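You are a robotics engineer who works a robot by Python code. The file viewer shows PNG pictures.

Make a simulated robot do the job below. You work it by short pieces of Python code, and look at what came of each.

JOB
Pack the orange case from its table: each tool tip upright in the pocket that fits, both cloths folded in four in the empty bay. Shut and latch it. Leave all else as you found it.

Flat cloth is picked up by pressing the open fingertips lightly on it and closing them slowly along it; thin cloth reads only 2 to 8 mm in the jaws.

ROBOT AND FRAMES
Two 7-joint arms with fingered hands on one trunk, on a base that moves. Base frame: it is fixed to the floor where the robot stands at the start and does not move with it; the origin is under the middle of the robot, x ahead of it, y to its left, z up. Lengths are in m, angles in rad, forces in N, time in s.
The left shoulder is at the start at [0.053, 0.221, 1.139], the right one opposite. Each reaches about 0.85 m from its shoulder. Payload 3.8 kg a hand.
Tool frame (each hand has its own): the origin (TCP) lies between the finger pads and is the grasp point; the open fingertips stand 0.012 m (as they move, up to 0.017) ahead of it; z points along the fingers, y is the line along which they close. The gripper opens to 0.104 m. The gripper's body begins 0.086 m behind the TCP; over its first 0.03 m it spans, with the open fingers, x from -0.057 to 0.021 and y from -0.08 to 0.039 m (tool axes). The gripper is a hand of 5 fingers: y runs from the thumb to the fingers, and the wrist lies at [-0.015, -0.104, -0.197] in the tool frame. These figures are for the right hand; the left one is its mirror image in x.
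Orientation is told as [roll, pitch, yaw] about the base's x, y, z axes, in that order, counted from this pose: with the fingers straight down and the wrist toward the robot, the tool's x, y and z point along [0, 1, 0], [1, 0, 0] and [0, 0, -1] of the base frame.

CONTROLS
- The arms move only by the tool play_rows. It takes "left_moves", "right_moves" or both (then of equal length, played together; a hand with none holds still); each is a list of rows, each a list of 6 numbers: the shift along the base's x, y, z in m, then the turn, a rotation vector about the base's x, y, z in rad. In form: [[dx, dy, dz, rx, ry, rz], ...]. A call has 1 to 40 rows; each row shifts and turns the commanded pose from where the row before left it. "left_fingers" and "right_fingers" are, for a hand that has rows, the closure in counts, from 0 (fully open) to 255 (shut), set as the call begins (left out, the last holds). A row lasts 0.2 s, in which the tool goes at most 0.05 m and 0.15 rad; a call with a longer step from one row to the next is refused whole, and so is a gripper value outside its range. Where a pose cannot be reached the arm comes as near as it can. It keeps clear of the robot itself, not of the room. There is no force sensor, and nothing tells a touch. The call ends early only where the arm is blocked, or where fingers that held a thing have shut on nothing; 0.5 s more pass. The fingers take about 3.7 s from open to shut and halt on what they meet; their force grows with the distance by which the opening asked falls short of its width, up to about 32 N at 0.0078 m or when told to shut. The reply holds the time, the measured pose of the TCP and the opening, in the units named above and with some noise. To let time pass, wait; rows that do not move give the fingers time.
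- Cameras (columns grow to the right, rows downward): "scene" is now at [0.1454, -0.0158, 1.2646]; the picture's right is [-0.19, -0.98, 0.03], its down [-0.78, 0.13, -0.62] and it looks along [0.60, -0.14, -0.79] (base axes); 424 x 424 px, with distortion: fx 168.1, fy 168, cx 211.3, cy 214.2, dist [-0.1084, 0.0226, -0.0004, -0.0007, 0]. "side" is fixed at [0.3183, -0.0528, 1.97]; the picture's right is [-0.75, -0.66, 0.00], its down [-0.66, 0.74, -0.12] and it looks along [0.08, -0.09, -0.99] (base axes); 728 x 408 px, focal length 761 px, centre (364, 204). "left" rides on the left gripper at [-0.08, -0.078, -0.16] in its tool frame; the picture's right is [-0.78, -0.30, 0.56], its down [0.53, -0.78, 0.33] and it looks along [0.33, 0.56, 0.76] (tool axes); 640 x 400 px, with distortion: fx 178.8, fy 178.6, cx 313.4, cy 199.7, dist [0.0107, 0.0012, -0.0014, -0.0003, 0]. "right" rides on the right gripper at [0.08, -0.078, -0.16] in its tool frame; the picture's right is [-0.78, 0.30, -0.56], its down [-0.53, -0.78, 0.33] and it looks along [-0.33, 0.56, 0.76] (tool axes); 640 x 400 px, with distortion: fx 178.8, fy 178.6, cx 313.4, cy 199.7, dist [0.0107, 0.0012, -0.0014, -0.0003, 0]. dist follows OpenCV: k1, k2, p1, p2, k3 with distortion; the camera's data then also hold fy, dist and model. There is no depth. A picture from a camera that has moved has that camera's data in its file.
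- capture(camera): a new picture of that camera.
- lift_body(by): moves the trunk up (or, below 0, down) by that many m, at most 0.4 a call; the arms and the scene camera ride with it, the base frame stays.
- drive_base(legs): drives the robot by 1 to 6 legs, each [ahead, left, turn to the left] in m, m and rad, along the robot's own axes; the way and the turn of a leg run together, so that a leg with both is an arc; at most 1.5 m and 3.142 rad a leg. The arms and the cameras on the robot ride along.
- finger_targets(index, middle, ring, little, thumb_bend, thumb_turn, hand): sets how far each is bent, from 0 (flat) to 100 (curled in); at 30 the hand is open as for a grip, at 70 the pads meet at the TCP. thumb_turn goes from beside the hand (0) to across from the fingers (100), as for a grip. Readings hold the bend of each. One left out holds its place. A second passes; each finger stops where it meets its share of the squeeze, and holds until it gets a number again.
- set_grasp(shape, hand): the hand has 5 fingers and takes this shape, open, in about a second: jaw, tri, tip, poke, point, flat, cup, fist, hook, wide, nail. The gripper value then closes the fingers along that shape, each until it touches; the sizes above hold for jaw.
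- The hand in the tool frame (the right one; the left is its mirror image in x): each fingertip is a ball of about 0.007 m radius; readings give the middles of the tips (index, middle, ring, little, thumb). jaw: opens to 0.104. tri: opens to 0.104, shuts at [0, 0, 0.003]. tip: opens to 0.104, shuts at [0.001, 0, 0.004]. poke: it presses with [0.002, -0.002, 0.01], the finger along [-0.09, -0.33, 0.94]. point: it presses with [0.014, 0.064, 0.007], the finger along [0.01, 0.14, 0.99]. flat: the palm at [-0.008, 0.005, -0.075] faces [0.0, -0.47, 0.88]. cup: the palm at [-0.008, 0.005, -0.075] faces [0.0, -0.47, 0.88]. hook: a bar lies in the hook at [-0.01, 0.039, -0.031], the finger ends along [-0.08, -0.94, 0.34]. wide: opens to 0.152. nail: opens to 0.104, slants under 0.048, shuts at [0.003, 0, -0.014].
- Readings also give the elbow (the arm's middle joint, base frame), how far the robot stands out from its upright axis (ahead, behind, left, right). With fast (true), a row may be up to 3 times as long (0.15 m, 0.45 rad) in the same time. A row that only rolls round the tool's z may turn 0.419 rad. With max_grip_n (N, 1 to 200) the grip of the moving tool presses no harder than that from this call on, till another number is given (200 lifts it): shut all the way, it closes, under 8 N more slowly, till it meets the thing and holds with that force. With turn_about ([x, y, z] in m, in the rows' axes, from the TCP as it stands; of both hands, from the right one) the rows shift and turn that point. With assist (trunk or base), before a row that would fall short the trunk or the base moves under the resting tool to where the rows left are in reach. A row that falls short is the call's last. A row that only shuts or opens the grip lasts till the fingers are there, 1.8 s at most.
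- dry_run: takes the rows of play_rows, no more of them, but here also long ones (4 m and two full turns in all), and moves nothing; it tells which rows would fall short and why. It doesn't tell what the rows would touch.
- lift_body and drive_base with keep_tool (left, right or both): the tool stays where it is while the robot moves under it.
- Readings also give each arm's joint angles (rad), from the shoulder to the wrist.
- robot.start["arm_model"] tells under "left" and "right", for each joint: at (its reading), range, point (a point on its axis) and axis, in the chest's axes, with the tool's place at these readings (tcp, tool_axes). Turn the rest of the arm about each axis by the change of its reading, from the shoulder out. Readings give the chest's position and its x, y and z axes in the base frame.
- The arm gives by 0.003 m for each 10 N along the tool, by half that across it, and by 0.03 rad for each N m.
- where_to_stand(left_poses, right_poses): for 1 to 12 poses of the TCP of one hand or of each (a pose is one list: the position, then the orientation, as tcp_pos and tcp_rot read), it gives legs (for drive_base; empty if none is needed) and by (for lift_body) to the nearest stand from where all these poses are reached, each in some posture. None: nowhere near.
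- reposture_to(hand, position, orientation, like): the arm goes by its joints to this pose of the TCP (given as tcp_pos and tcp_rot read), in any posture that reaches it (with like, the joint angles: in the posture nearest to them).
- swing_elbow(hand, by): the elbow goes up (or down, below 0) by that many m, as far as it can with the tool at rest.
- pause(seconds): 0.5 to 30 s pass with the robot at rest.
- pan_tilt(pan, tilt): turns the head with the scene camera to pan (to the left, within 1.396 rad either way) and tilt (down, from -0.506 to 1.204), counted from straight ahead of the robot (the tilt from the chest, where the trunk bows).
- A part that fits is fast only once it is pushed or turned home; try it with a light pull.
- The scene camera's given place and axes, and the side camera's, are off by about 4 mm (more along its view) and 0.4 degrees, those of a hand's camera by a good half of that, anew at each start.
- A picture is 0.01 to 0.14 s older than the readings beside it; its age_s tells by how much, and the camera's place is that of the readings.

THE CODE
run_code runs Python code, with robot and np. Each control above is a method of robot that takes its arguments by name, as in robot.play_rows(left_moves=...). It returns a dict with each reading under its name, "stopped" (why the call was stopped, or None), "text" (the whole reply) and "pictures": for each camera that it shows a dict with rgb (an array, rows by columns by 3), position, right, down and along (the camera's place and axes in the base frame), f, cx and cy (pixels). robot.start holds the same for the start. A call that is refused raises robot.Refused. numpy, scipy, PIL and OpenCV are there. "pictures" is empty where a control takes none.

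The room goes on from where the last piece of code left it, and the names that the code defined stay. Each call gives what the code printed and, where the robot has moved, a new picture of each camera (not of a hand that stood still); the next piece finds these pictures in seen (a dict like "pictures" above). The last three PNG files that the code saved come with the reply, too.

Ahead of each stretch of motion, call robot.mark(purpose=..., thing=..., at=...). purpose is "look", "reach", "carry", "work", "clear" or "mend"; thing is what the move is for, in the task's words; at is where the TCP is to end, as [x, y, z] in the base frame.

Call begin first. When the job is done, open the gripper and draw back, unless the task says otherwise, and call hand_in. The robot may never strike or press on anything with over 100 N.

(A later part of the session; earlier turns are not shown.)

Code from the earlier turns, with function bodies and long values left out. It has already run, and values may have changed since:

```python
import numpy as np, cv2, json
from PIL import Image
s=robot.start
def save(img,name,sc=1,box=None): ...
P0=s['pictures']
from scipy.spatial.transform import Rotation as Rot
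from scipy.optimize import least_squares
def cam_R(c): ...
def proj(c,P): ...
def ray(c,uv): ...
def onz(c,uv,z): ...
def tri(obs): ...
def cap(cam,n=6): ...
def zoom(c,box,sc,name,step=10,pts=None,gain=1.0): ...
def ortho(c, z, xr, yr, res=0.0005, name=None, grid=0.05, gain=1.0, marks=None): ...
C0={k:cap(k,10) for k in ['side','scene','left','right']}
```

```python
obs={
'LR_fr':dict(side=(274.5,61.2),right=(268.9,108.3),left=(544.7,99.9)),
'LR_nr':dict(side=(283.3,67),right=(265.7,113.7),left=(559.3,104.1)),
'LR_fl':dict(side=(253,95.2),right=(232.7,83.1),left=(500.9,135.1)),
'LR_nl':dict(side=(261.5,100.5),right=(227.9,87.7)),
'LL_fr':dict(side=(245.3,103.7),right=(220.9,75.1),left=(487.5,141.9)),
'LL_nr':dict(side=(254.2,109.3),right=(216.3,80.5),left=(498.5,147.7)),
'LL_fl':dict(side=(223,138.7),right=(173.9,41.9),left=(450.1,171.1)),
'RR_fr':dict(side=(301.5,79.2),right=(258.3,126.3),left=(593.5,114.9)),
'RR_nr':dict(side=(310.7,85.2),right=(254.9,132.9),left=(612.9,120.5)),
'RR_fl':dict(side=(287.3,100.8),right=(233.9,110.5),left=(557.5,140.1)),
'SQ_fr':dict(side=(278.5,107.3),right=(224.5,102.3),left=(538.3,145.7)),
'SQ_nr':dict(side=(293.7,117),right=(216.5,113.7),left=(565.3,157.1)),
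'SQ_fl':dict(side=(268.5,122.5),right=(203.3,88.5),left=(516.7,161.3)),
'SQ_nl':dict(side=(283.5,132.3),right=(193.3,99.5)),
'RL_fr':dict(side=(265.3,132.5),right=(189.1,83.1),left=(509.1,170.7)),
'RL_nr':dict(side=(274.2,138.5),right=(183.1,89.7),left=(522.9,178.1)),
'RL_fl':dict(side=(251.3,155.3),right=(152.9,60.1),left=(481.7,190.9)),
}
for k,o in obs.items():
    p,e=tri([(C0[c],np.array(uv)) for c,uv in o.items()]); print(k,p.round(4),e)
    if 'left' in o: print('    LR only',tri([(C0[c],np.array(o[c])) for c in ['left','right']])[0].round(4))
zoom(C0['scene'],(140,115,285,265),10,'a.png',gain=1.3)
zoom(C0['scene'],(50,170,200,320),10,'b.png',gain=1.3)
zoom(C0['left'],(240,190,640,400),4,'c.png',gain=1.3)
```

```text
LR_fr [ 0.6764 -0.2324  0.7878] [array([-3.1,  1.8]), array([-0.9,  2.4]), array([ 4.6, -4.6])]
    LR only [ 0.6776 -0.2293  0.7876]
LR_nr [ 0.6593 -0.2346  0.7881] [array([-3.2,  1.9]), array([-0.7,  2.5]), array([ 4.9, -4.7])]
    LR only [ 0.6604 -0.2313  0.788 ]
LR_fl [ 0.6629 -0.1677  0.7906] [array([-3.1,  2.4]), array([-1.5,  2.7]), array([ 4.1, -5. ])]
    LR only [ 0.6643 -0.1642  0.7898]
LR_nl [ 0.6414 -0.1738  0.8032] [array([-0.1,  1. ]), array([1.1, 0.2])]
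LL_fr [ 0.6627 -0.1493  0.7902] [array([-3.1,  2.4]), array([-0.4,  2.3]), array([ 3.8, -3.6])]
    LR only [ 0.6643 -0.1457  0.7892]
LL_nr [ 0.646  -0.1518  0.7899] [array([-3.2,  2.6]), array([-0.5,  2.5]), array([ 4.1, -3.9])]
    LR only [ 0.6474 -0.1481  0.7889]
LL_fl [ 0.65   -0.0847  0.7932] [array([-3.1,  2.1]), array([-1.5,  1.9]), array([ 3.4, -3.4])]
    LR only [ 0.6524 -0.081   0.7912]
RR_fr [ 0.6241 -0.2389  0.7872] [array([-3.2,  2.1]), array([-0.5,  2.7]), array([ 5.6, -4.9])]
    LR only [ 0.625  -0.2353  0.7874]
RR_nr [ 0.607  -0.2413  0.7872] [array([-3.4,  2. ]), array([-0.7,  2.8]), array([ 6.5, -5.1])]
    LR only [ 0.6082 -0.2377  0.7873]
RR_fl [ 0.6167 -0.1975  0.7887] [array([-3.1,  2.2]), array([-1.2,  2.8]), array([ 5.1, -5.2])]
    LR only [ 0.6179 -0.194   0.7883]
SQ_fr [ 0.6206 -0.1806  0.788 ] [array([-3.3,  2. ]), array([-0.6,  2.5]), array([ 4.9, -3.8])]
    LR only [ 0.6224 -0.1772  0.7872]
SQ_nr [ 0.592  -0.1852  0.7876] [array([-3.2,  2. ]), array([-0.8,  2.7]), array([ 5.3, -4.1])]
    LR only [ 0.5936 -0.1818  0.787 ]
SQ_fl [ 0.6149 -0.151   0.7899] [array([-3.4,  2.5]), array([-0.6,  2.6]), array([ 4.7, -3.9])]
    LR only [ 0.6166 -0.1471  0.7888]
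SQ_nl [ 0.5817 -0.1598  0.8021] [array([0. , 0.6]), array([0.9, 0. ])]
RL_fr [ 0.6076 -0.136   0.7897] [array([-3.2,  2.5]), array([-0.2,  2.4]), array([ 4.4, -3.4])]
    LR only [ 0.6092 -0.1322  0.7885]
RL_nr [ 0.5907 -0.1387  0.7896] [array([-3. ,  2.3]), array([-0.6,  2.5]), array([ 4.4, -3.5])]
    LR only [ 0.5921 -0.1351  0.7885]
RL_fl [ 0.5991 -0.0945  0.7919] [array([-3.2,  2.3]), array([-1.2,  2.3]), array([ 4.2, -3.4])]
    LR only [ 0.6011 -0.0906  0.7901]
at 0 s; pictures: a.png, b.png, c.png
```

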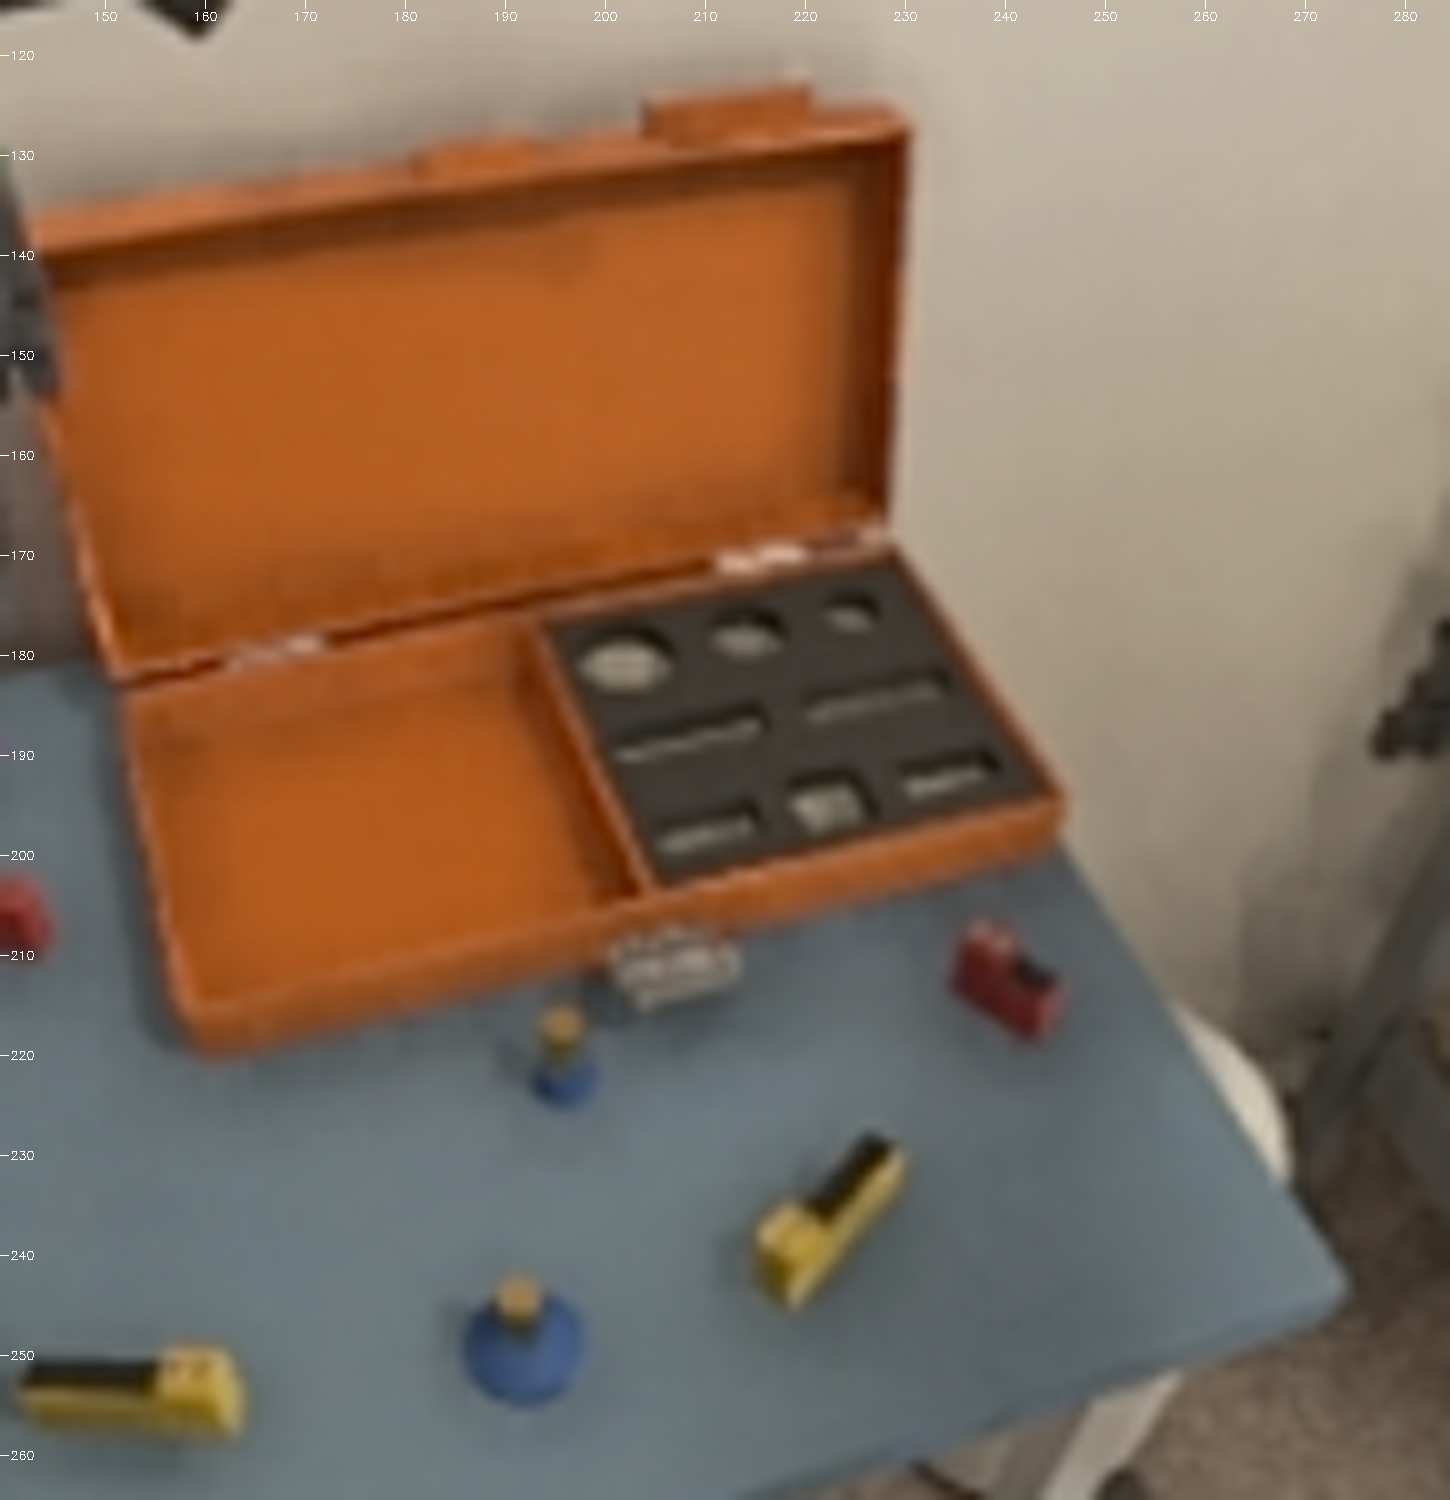

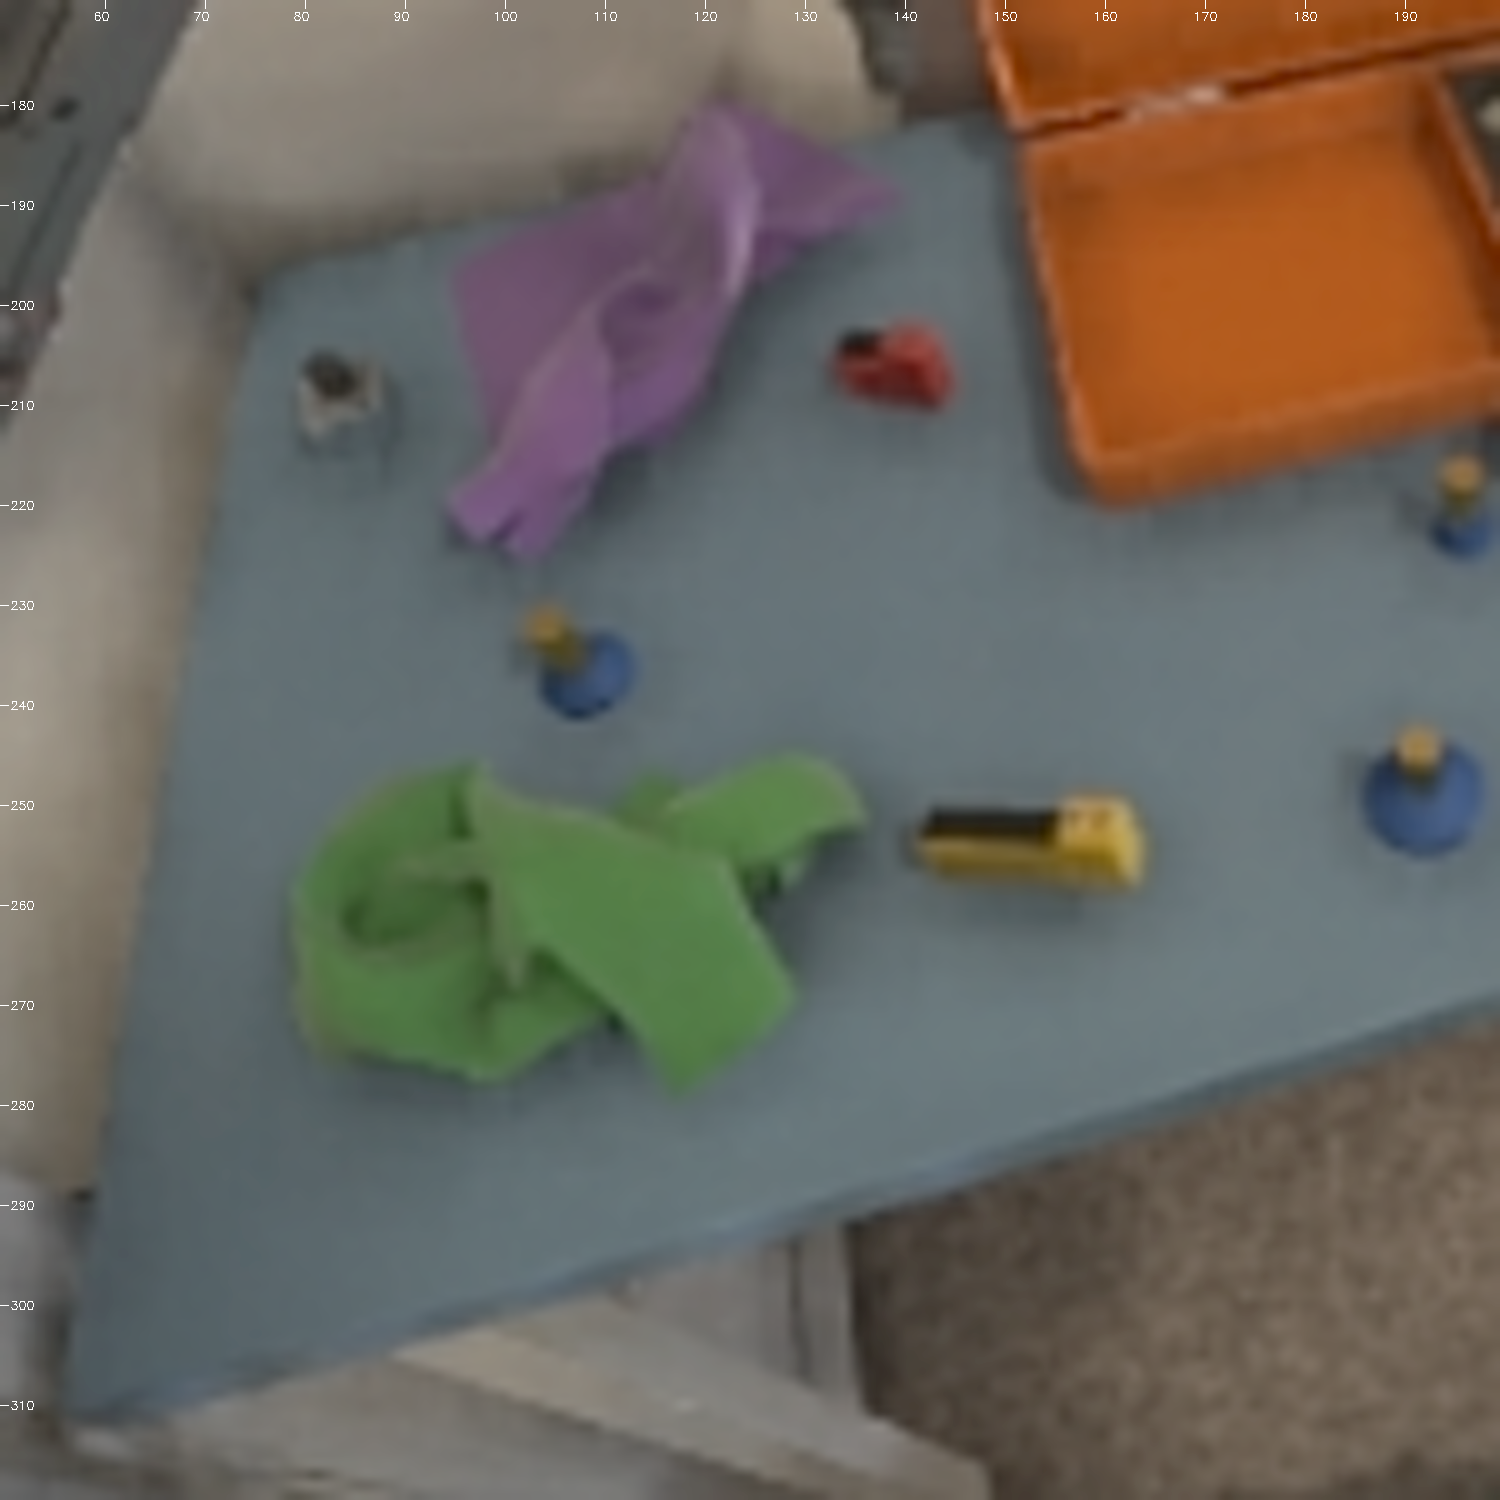

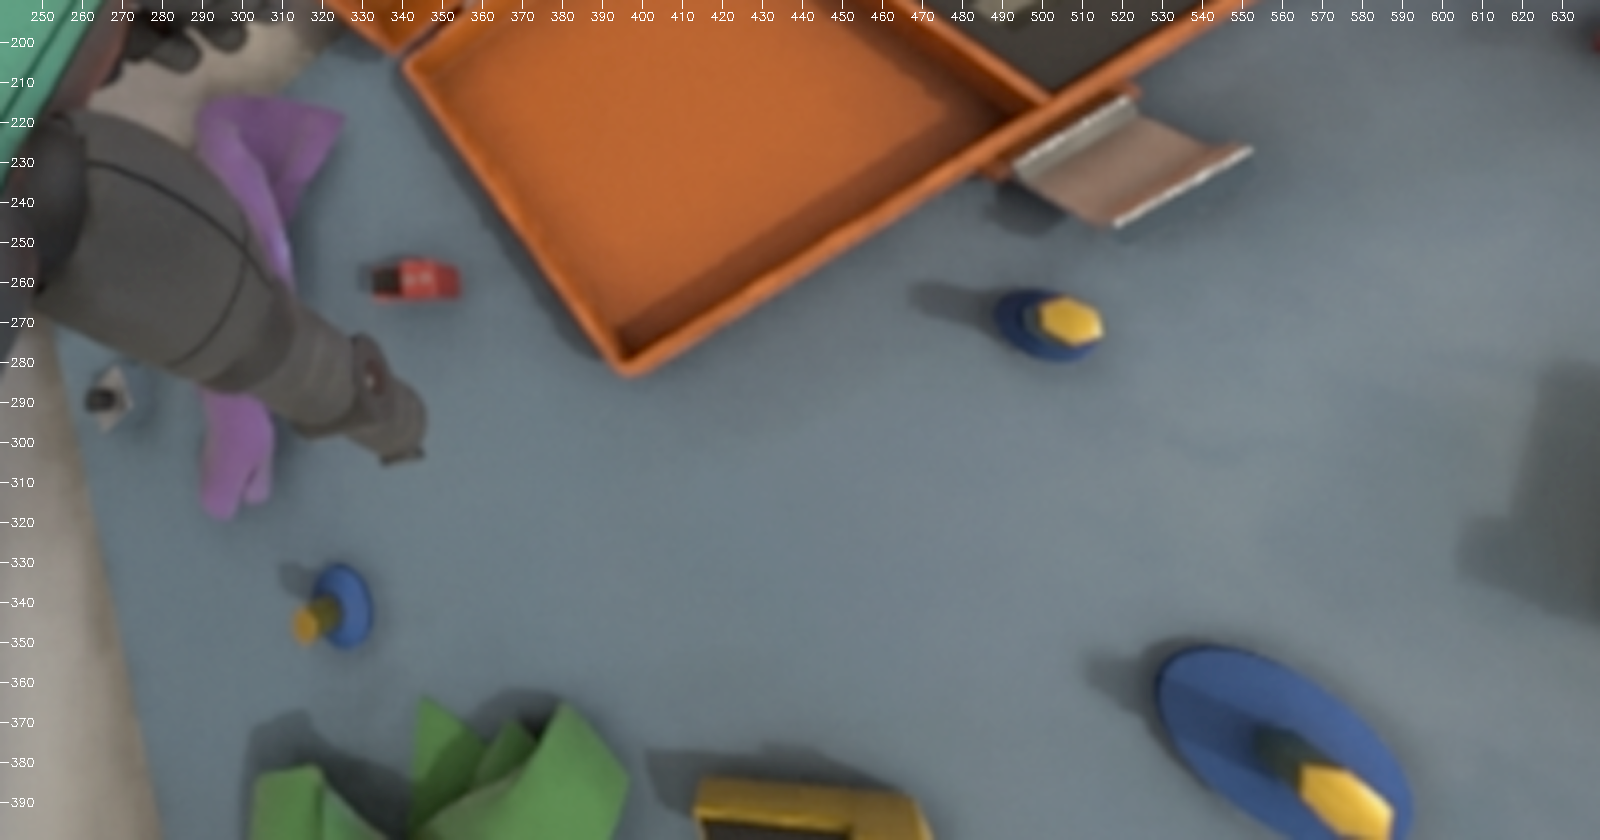

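```python
zoom(C0['side'],(180,130,460,408),5,'a.png',gain=1.3)
zoom(C0['side'],(0,130,280,408),5,'b.png',gain=1.3)
zoom(C0['right'],(0,130,330,400),4,'c.png',gain=1.3)
```

```text
at 0 s; pictures: a.png, b.png, c.png
```

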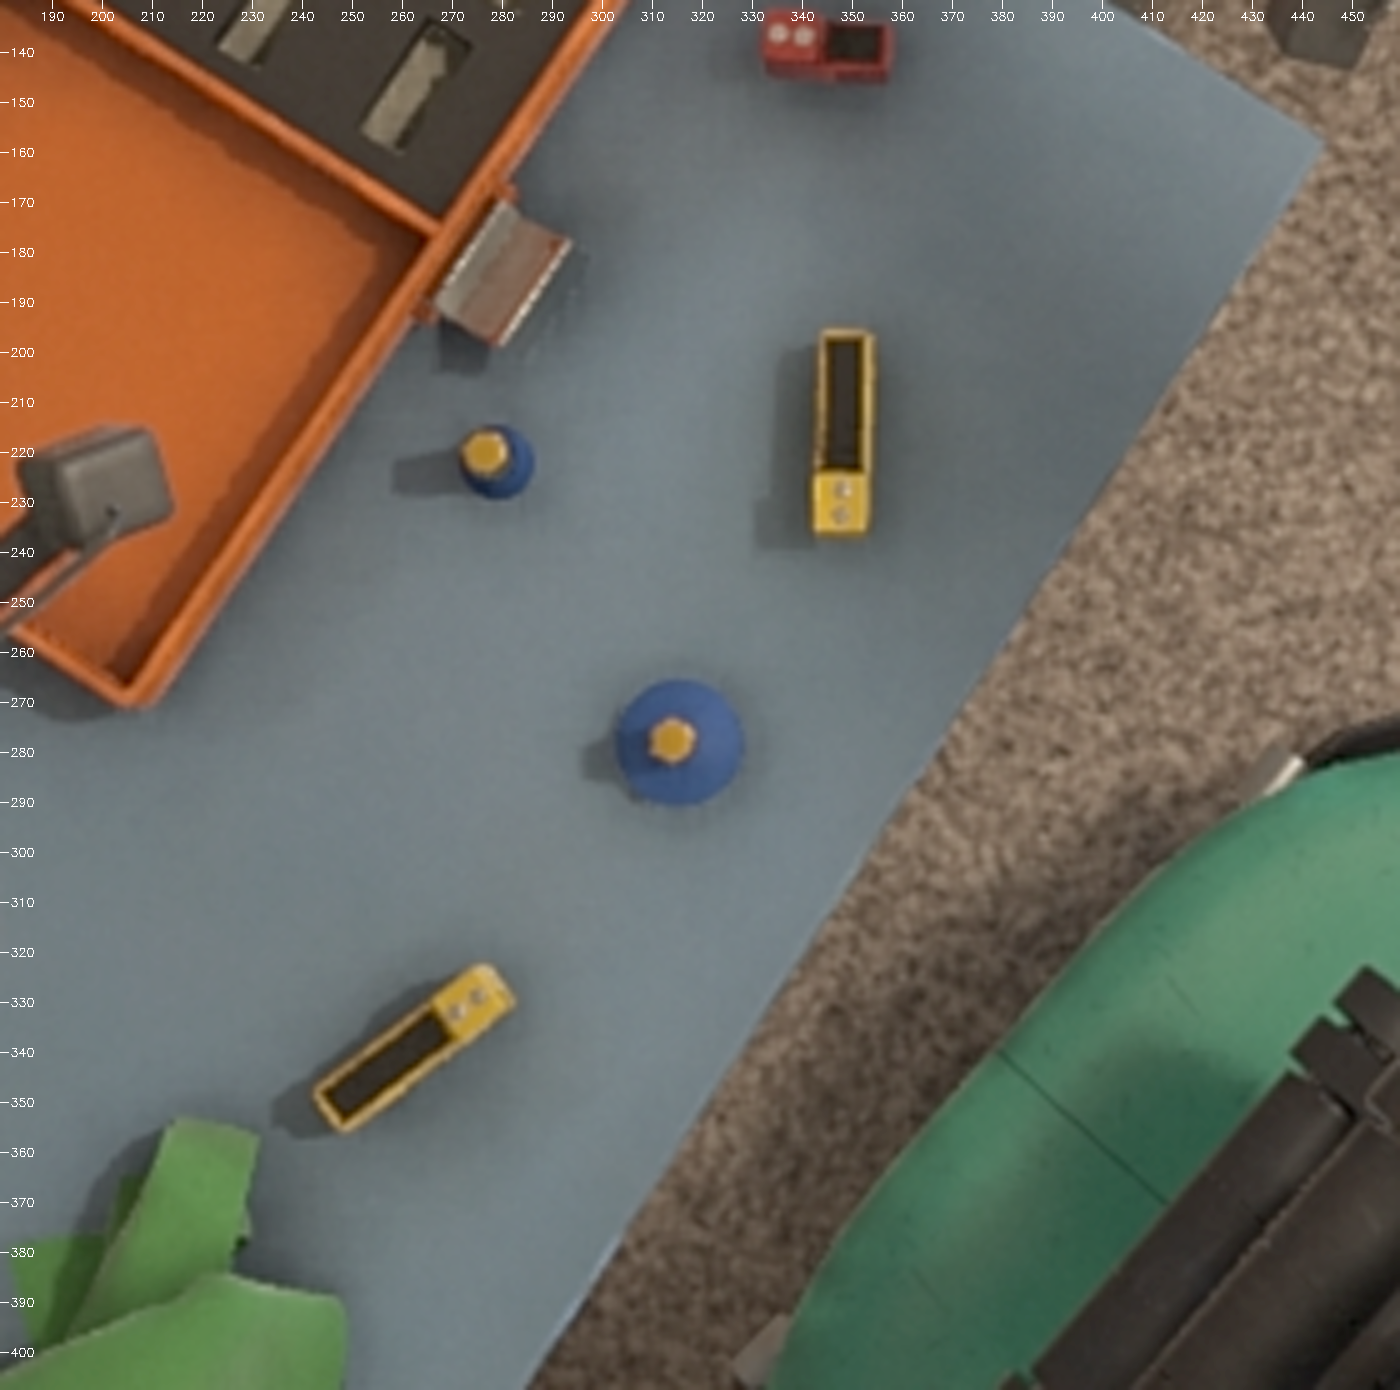

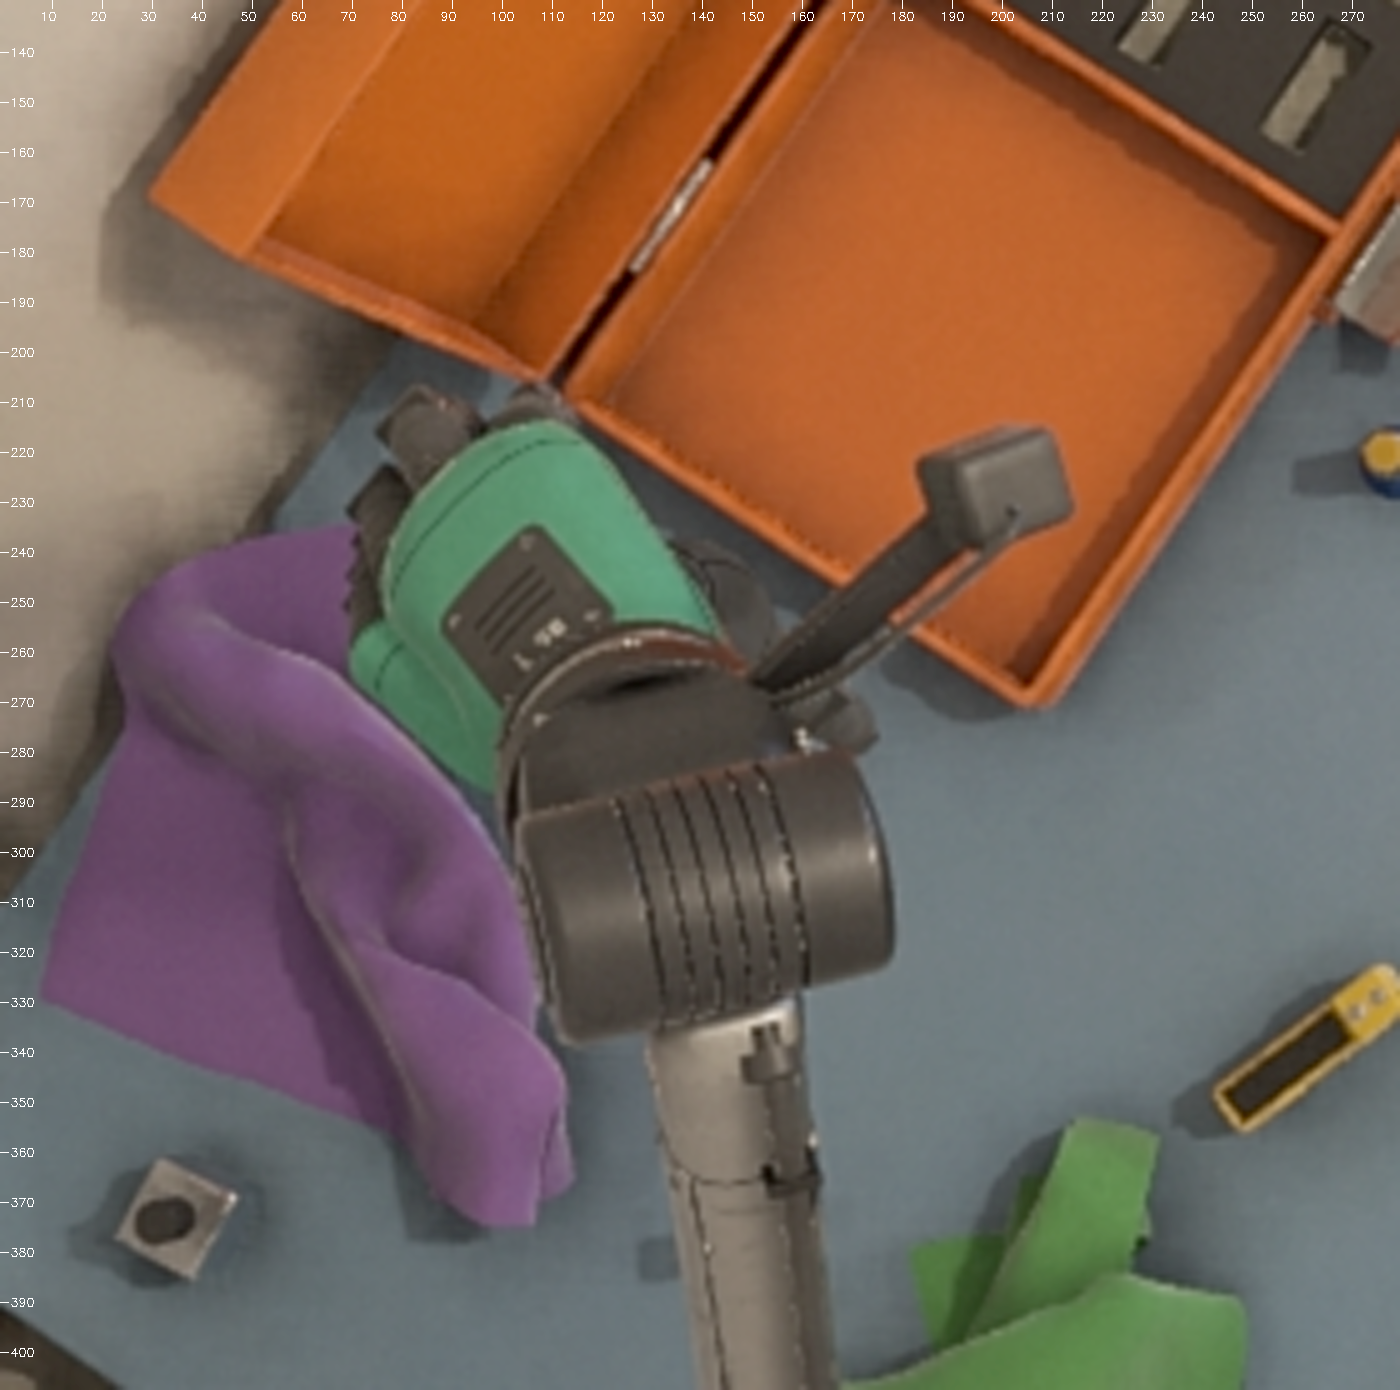

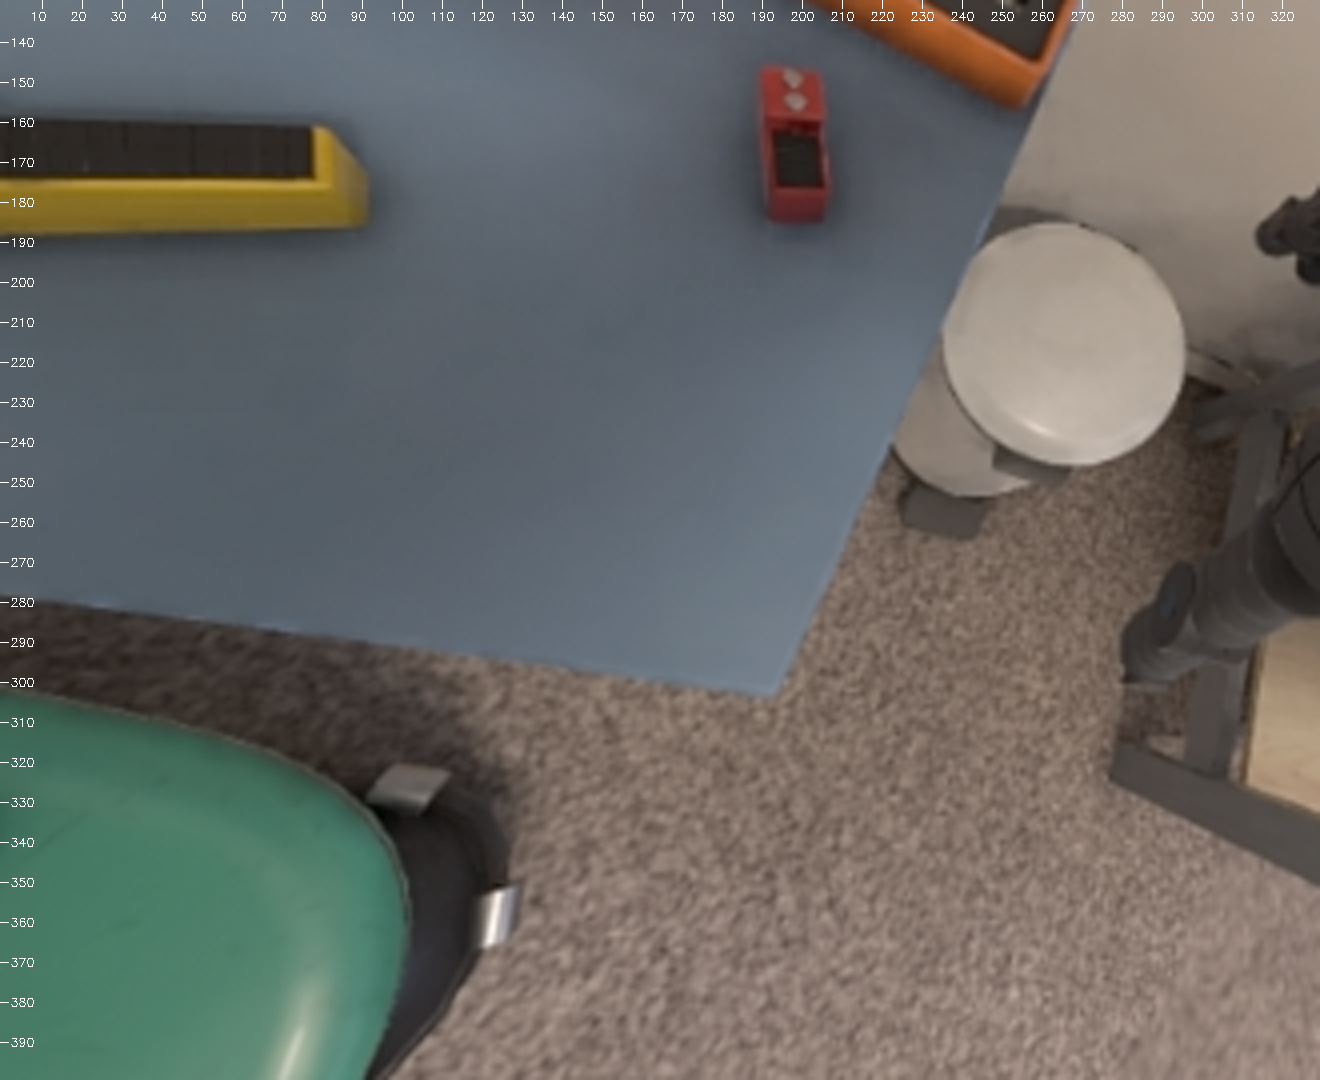

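```python
obs.update({
'tabNR':dict(side=(444.5,158.3),right=(193.3,303),scene=(274.3,242.8)),
'stemS':dict(side=(276.3,219.8),left=(507,269.5),scene=(195.6,216.8)),
'stemL':dict(side=(314,277.6),left=(576,391),scene=(191.2,244.2)),
'stemG':dict(side=(32.3,373.5),left=(264,289.3),scene=(82,206.6)),
'stemM':dict(left=(315.5,345.8),scene=(104,232)),
'scr1':dict(side=(335,136),right=(197.3,149)),
'scr2':dict(side=(340.2,136.5),right=(198,154.8)),
'div':dict(side=(267.5,173.5),left=(502.7,212.5),right=(122,65.5),scene=(205.8,202.8)),
'purFL':dict(side=(7.5,329),scene=(94,195.5)),
'purR':dict(left=(326,218.5),scene=(140,189.3)),
'grC':dict(side=(181.5,377.5),left=(345.5,363.5),scene=(115,247)),
'cL':dict(scene=(202,180.2),side=(206.7,111.3),left=(439.5,147.5),right=(204,41.5)),
'cM':dict(scene=(214.3,177.5),side=(226,82.5),left=(468.3,124.3),right=(238.3,67)),
'cS':dict(scene=(224.6,175.3),side=(243.6,57.3),left=(497.3,101.3),right=(265,86)),
'hookR':dict(side=(293.5,177.5),left=(552.5,226.5),right=(115,91)),
'hookL':dict(side=(279.5,198.5),left=(518,245.5),right=(59.5,63)),
})
def adj(c,d):
    c=dict(c); R=Rot.from_rotvec(d[3:6]).as_matrix()
    c['position']=c['position']+d[:3]
    for k in ['right','down','along']: c[k]=R@c[k]
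    return c
names=list(obs); cams=['side','scene','left','right']
foam=[n for n in names if n[2]=='_' or n in('cL','cM','cS')]
X0=np.array([tri([(C0[c],np.array(uv)) for c,uv in obs[n].items()])[0] for n in names])
sig={'side':(0.005,0.007),'scene':(0.005,0.007),'left':(0.0035,0.007),'right':(0.0035,0.007)}
def res(v):
    D=v[:24].reshape(4,6); X=v[25:].reshape(-1,3); r=[]
    CC={c:adj(C0[c],D[i]) for i,c in enumerate(cams)}
    for i,c in enumerate(cams): r+=list(D[i,:3]/sig[c][0])+list(D[i,3:]/sig[c][1])
    for n,x in zip(names,X):
        for c,uv in obs[n].items(): r+=list((proj(CC[c],x)[0]-uv)/0.5)
        if n in foam: r.append((x[2]-v[24])/0.0002)
    return np.array(r)
sol=least_squares(res,np.r_[np.zeros(24),0.79,X0.ravel()],loss='soft_l1',x_scale=0.005)
D=sol.x[:24].reshape(4,6); print(D.round(4),sol.x[24]); X=dict(zip(names,sol.x[25:].reshape(-1,3)))
CC={c:adj(C0[c],D[i]) for i,c in enumerate(cams)}
for n in names: print(n,X[n].round(4),[ (c,(proj(CC[c],X[n])[0]-uv).round(1).tolist()) for c,uv in obs[n].items()])
```

```text
Traceback (most recent call last):
  File "code5", line 26, in <module>
    foam=[n for n in names if n[2]=='_' or n in('cL','cM','cS')]
                              ~^^^
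IndexError: string index out of range
at 0 s; pictures: none, as the robot has not moved
```

```python
foam=[n for n in names if '_' in n or n in('cL','cM','cS')]
X0=np.array([tri([(C0[c],np.array(uv)) for c,uv in obs[n].items()])[0] for n in names])
sig={'side':(0.005,0.007),'scene':(0.005,0.007),'left':(0.0035,0.007),'right':(0.0035,0.007)}
def res(v):
    D=v[:24].reshape(4,6); X=v[25:].reshape(-1,3); r=[]
    CC={c:adj(C0[c],D[i]) for i,c in enumerate(cams)}
    for i,c in enumerate(cams): r+=list(D[i,:3]/sig[c][0])+list(D[i,3:]/sig[c][1])
    for n,x in zip(names,X):
        for c,uv in obs[n].items(): r+=list((proj(CC[c],x)[0]-uv)/0.5)
        if n in foam: r.append((x[2]-v[24])/0.0002)
    return np.array(r)
sol=least_squares(res,np.r_[np.zeros(24),0.79,X0.ravel()],loss='soft_l1',f_scale=2,x_scale=0.005,max_nfev=60)
D=sol.x[:24].reshape(4,6); print(D.round(4),sol.x[24]); X=dict(zip(names,sol.x[25:].reshape(-1,3)))
CC={c:adj(C0[c],D[i]) for i,c in enumerate(cams)}
for n in names: print(n,X[n].round(4),[ (c,(proj(CC[c],X[n])[0]-uv).round(1).tolist()) for c,uv in obs[n].items()])
```

```text
[[ 0.0001  0.0008  0.0011  0.0043 -0.0005  0.0036]
 [ 0.0007 -0.0027 -0.0009 -0.0009  0.0015 -0.003 ]
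 [ 0.     -0.0011  0.0023 -0.0074 -0.0012  0.0011]
 [-0.0005  0.002  -0.0024 -0.0067  0.006  -0.0018]] 0.7881497377376709
LR_fr [ 0.6761 -0.2314  0.7881] [('side', [0.2, -0.3]), ('right', [-0.1, -0.4]), ('left', [0.1, 0.1])]
LR_nr [ 0.6591 -0.2337  0.7882] [('side', [0.2, -0.2]), ('right', [0.1, -0.1]), ('left', [-0.0, 0.3])]
LR_fl [ 0.6638 -0.167   0.7882] [('side', [0.0, 0.0]), ('right', [-0.7, 0.5]), ('left', [-0.2, -0.8])]
LR_nl [ 0.6484 -0.1689  0.7882] [('side', [-0.6, 0.1]), ('right', [-0.0, 0.8])]
LL_fr [ 0.6634 -0.1486  0.7881] [('side', [0.0, 0.1]), ('right', [0.3, -0.2]), ('left', [0.0, 0.2])]
LL_nr [ 0.6465 -0.1511  0.7881] [('side', [-0.0, 0.2]), ('right', [0.2, -0.1]), ('left', [0.1, -0.1])]
LL_fl [ 0.6519 -0.0838  0.7882] [('side', [-0.2, -0.4]), ('right', [-0.5, 0.5]), ('left', [-0.1, -0.1])]
RR_fr [ 0.6236 -0.2378  0.7882] [('side', [0.1, 0.1]), ('right', [0.2, -0.1]), ('left', [-0.0, 0.1])]
RR_nr [ 0.6065 -0.2402  0.7882] [('side', [-0.2, -0.0]), ('right', [0.0, 0.1]), ('left', [0.0, 0.1])]
RR_fl [ 0.6166 -0.1967  0.7882] [('side', [0.1, 0.1]), ('right', [-0.6, 0.3]), ('left', [-0.1, -0.7])]
SQ_fr [ 0.6206 -0.1798  0.7881] [('side', [-0.1, -0.3]), ('right', [-0.0, -0.6]), ('left', [0.3, 0.2])]
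SQ_nr [ 0.5918 -0.1843  0.7881] [('side', [0.0, -0.2]), ('right', [-0.3, -0.4]), ('left', [0.2, -0.1])]
SQ_fl [ 0.6154 -0.1503  0.7882] [('side', [-0.2, 0.2]), ('right', [0.0, 0.1]), ('left', [0.1, -0.1])]
SQ_nl [ 0.5869 -0.1545  0.7882] [('side', [-0.2, 0.2]), ('right', [0.1, 0.2])]
RL_fr [ 0.6079 -0.1353  0.7881] [('side', [-0.0, 0.2]), ('right', [0.3, -0.3]), ('left', [0.1, 0.2])]
RL_nr [ 0.5908 -0.1381  0.7881] [('side', [0.2, -0.0]), ('right', [-0.0, -0.1]), ('left', [-0.1, -0.0])]
RL_fl [ 0.6001 -0.0938  0.7882] [('side', [-0.2, -0.1]), ('right', [-0.3, 0.4]), ('left', [-0.0, -0.2])]
tabNR [ 0.371  -0.2994  0.7602] [('side', [-0.0, -0.2]), ('right', [-0.1, -0.0]), ('scene', [0.2, 0.2])]
stemS [ 0.4991 -0.0452  0.8008] [('side', [0.1, -0.1]), ('left', [-0.1, 0.1]), ('scene', [0.1, -0.1])]
stemL [ 0.3958 -0.0182  0.8014] [('side', [0.0, 0.0]), ('left', [-0.1, 0.1]), ('scene', [0.3, -0.1])]
stemG [0.6167 0.3725 0.7998] [('side', [-0.2, -0.3]), ('left', [-0.0, 0.4]), ('scene', [0.0, 0.3])]
stemM [0.4853 0.2619 0.8023] [('left', [0.1, -0.0]), ('scene', [-0.1, -0.0])]
scr1 [ 0.5201 -0.2034  0.7957] [('side', [0.0, 0.6]), ('right', [0.3, -0.1])]
scr2 [ 0.5136 -0.2084  0.7957] [('side', [0.0, 0.4]), ('right', [0.3, -0.1])]
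div [ 0.5609 -0.0902  0.7928] [('side', [-0.1, -0.7]), ('left', [0.0, -0.3]), ('right', [-0.4, 0.2]), ('scene', [-0.3, 0.7])]
purFL [0.6991 0.3592 0.775 ] [('side', [0.0, -0.0]), ('scene', [-0.1, 0.0])]
purR [0.7113 0.1686 0.766 ] [('left', [-0.1, 0.0]), ('scene', [0.2, 0.0])]
grC [0.4468 0.2345 0.7664] [('side', [0.3, 0.4]), ('left', [0.0, -0.2]), ('scene', [0.0, -0.6])]
cL [ 0.7004 -0.0984  0.7882] [('scene', [-0.0, -0.1]), ('side', [0.1, 0.3]), ('left', [-0.1, 0.4]), ('right', [0.6, 0.0])]
cM [ 0.7097 -0.1533  0.7881] [('scene', [-0.2, -0.1]), ('side', [0.1, 0.3]), ('left', [0.1, 0.2]), ('right', [0.6, -0.3])]
cS [ 0.7175 -0.2025  0.7882] [('scene', [-0.1, -0.1]), ('side', [-0.1, -0.0]), ('left', [0.0, 0.1]), ('right', [0.1, 0.1])]
hookR [ 0.5248 -0.1124  0.797 ] [('side', [0.2, -0.4]), ('left', [-0.1, -0.1]), ('right', [-0.2, 0.1])]
hookL [ 0.5183 -0.073   0.7965] [('side', [0.2, 0.0]), ('left', [-0.1, 0.3]), ('right', [0.2, -0.2])]
at 0 s; pictures: none, as the robot has not moved
```

```python
ZT=0.762
ortho(CC['side'],ZT,(0.2,0.9),(-0.35,0.55),0.0006,'a.png',gain=1.3)
ortho(CC['scene'],ZT,(0.2,0.9),(-0.35,0.55),0.0006,'b.png',gain=1.3)
ortho(CC['side'],0.788,(0.5,0.8),(-0.3,0.15),0.0003,'c.png',gain=1.4,grid=0.02)
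```

```text
at 0 s; pictures: a.png, b.png, c.png
```

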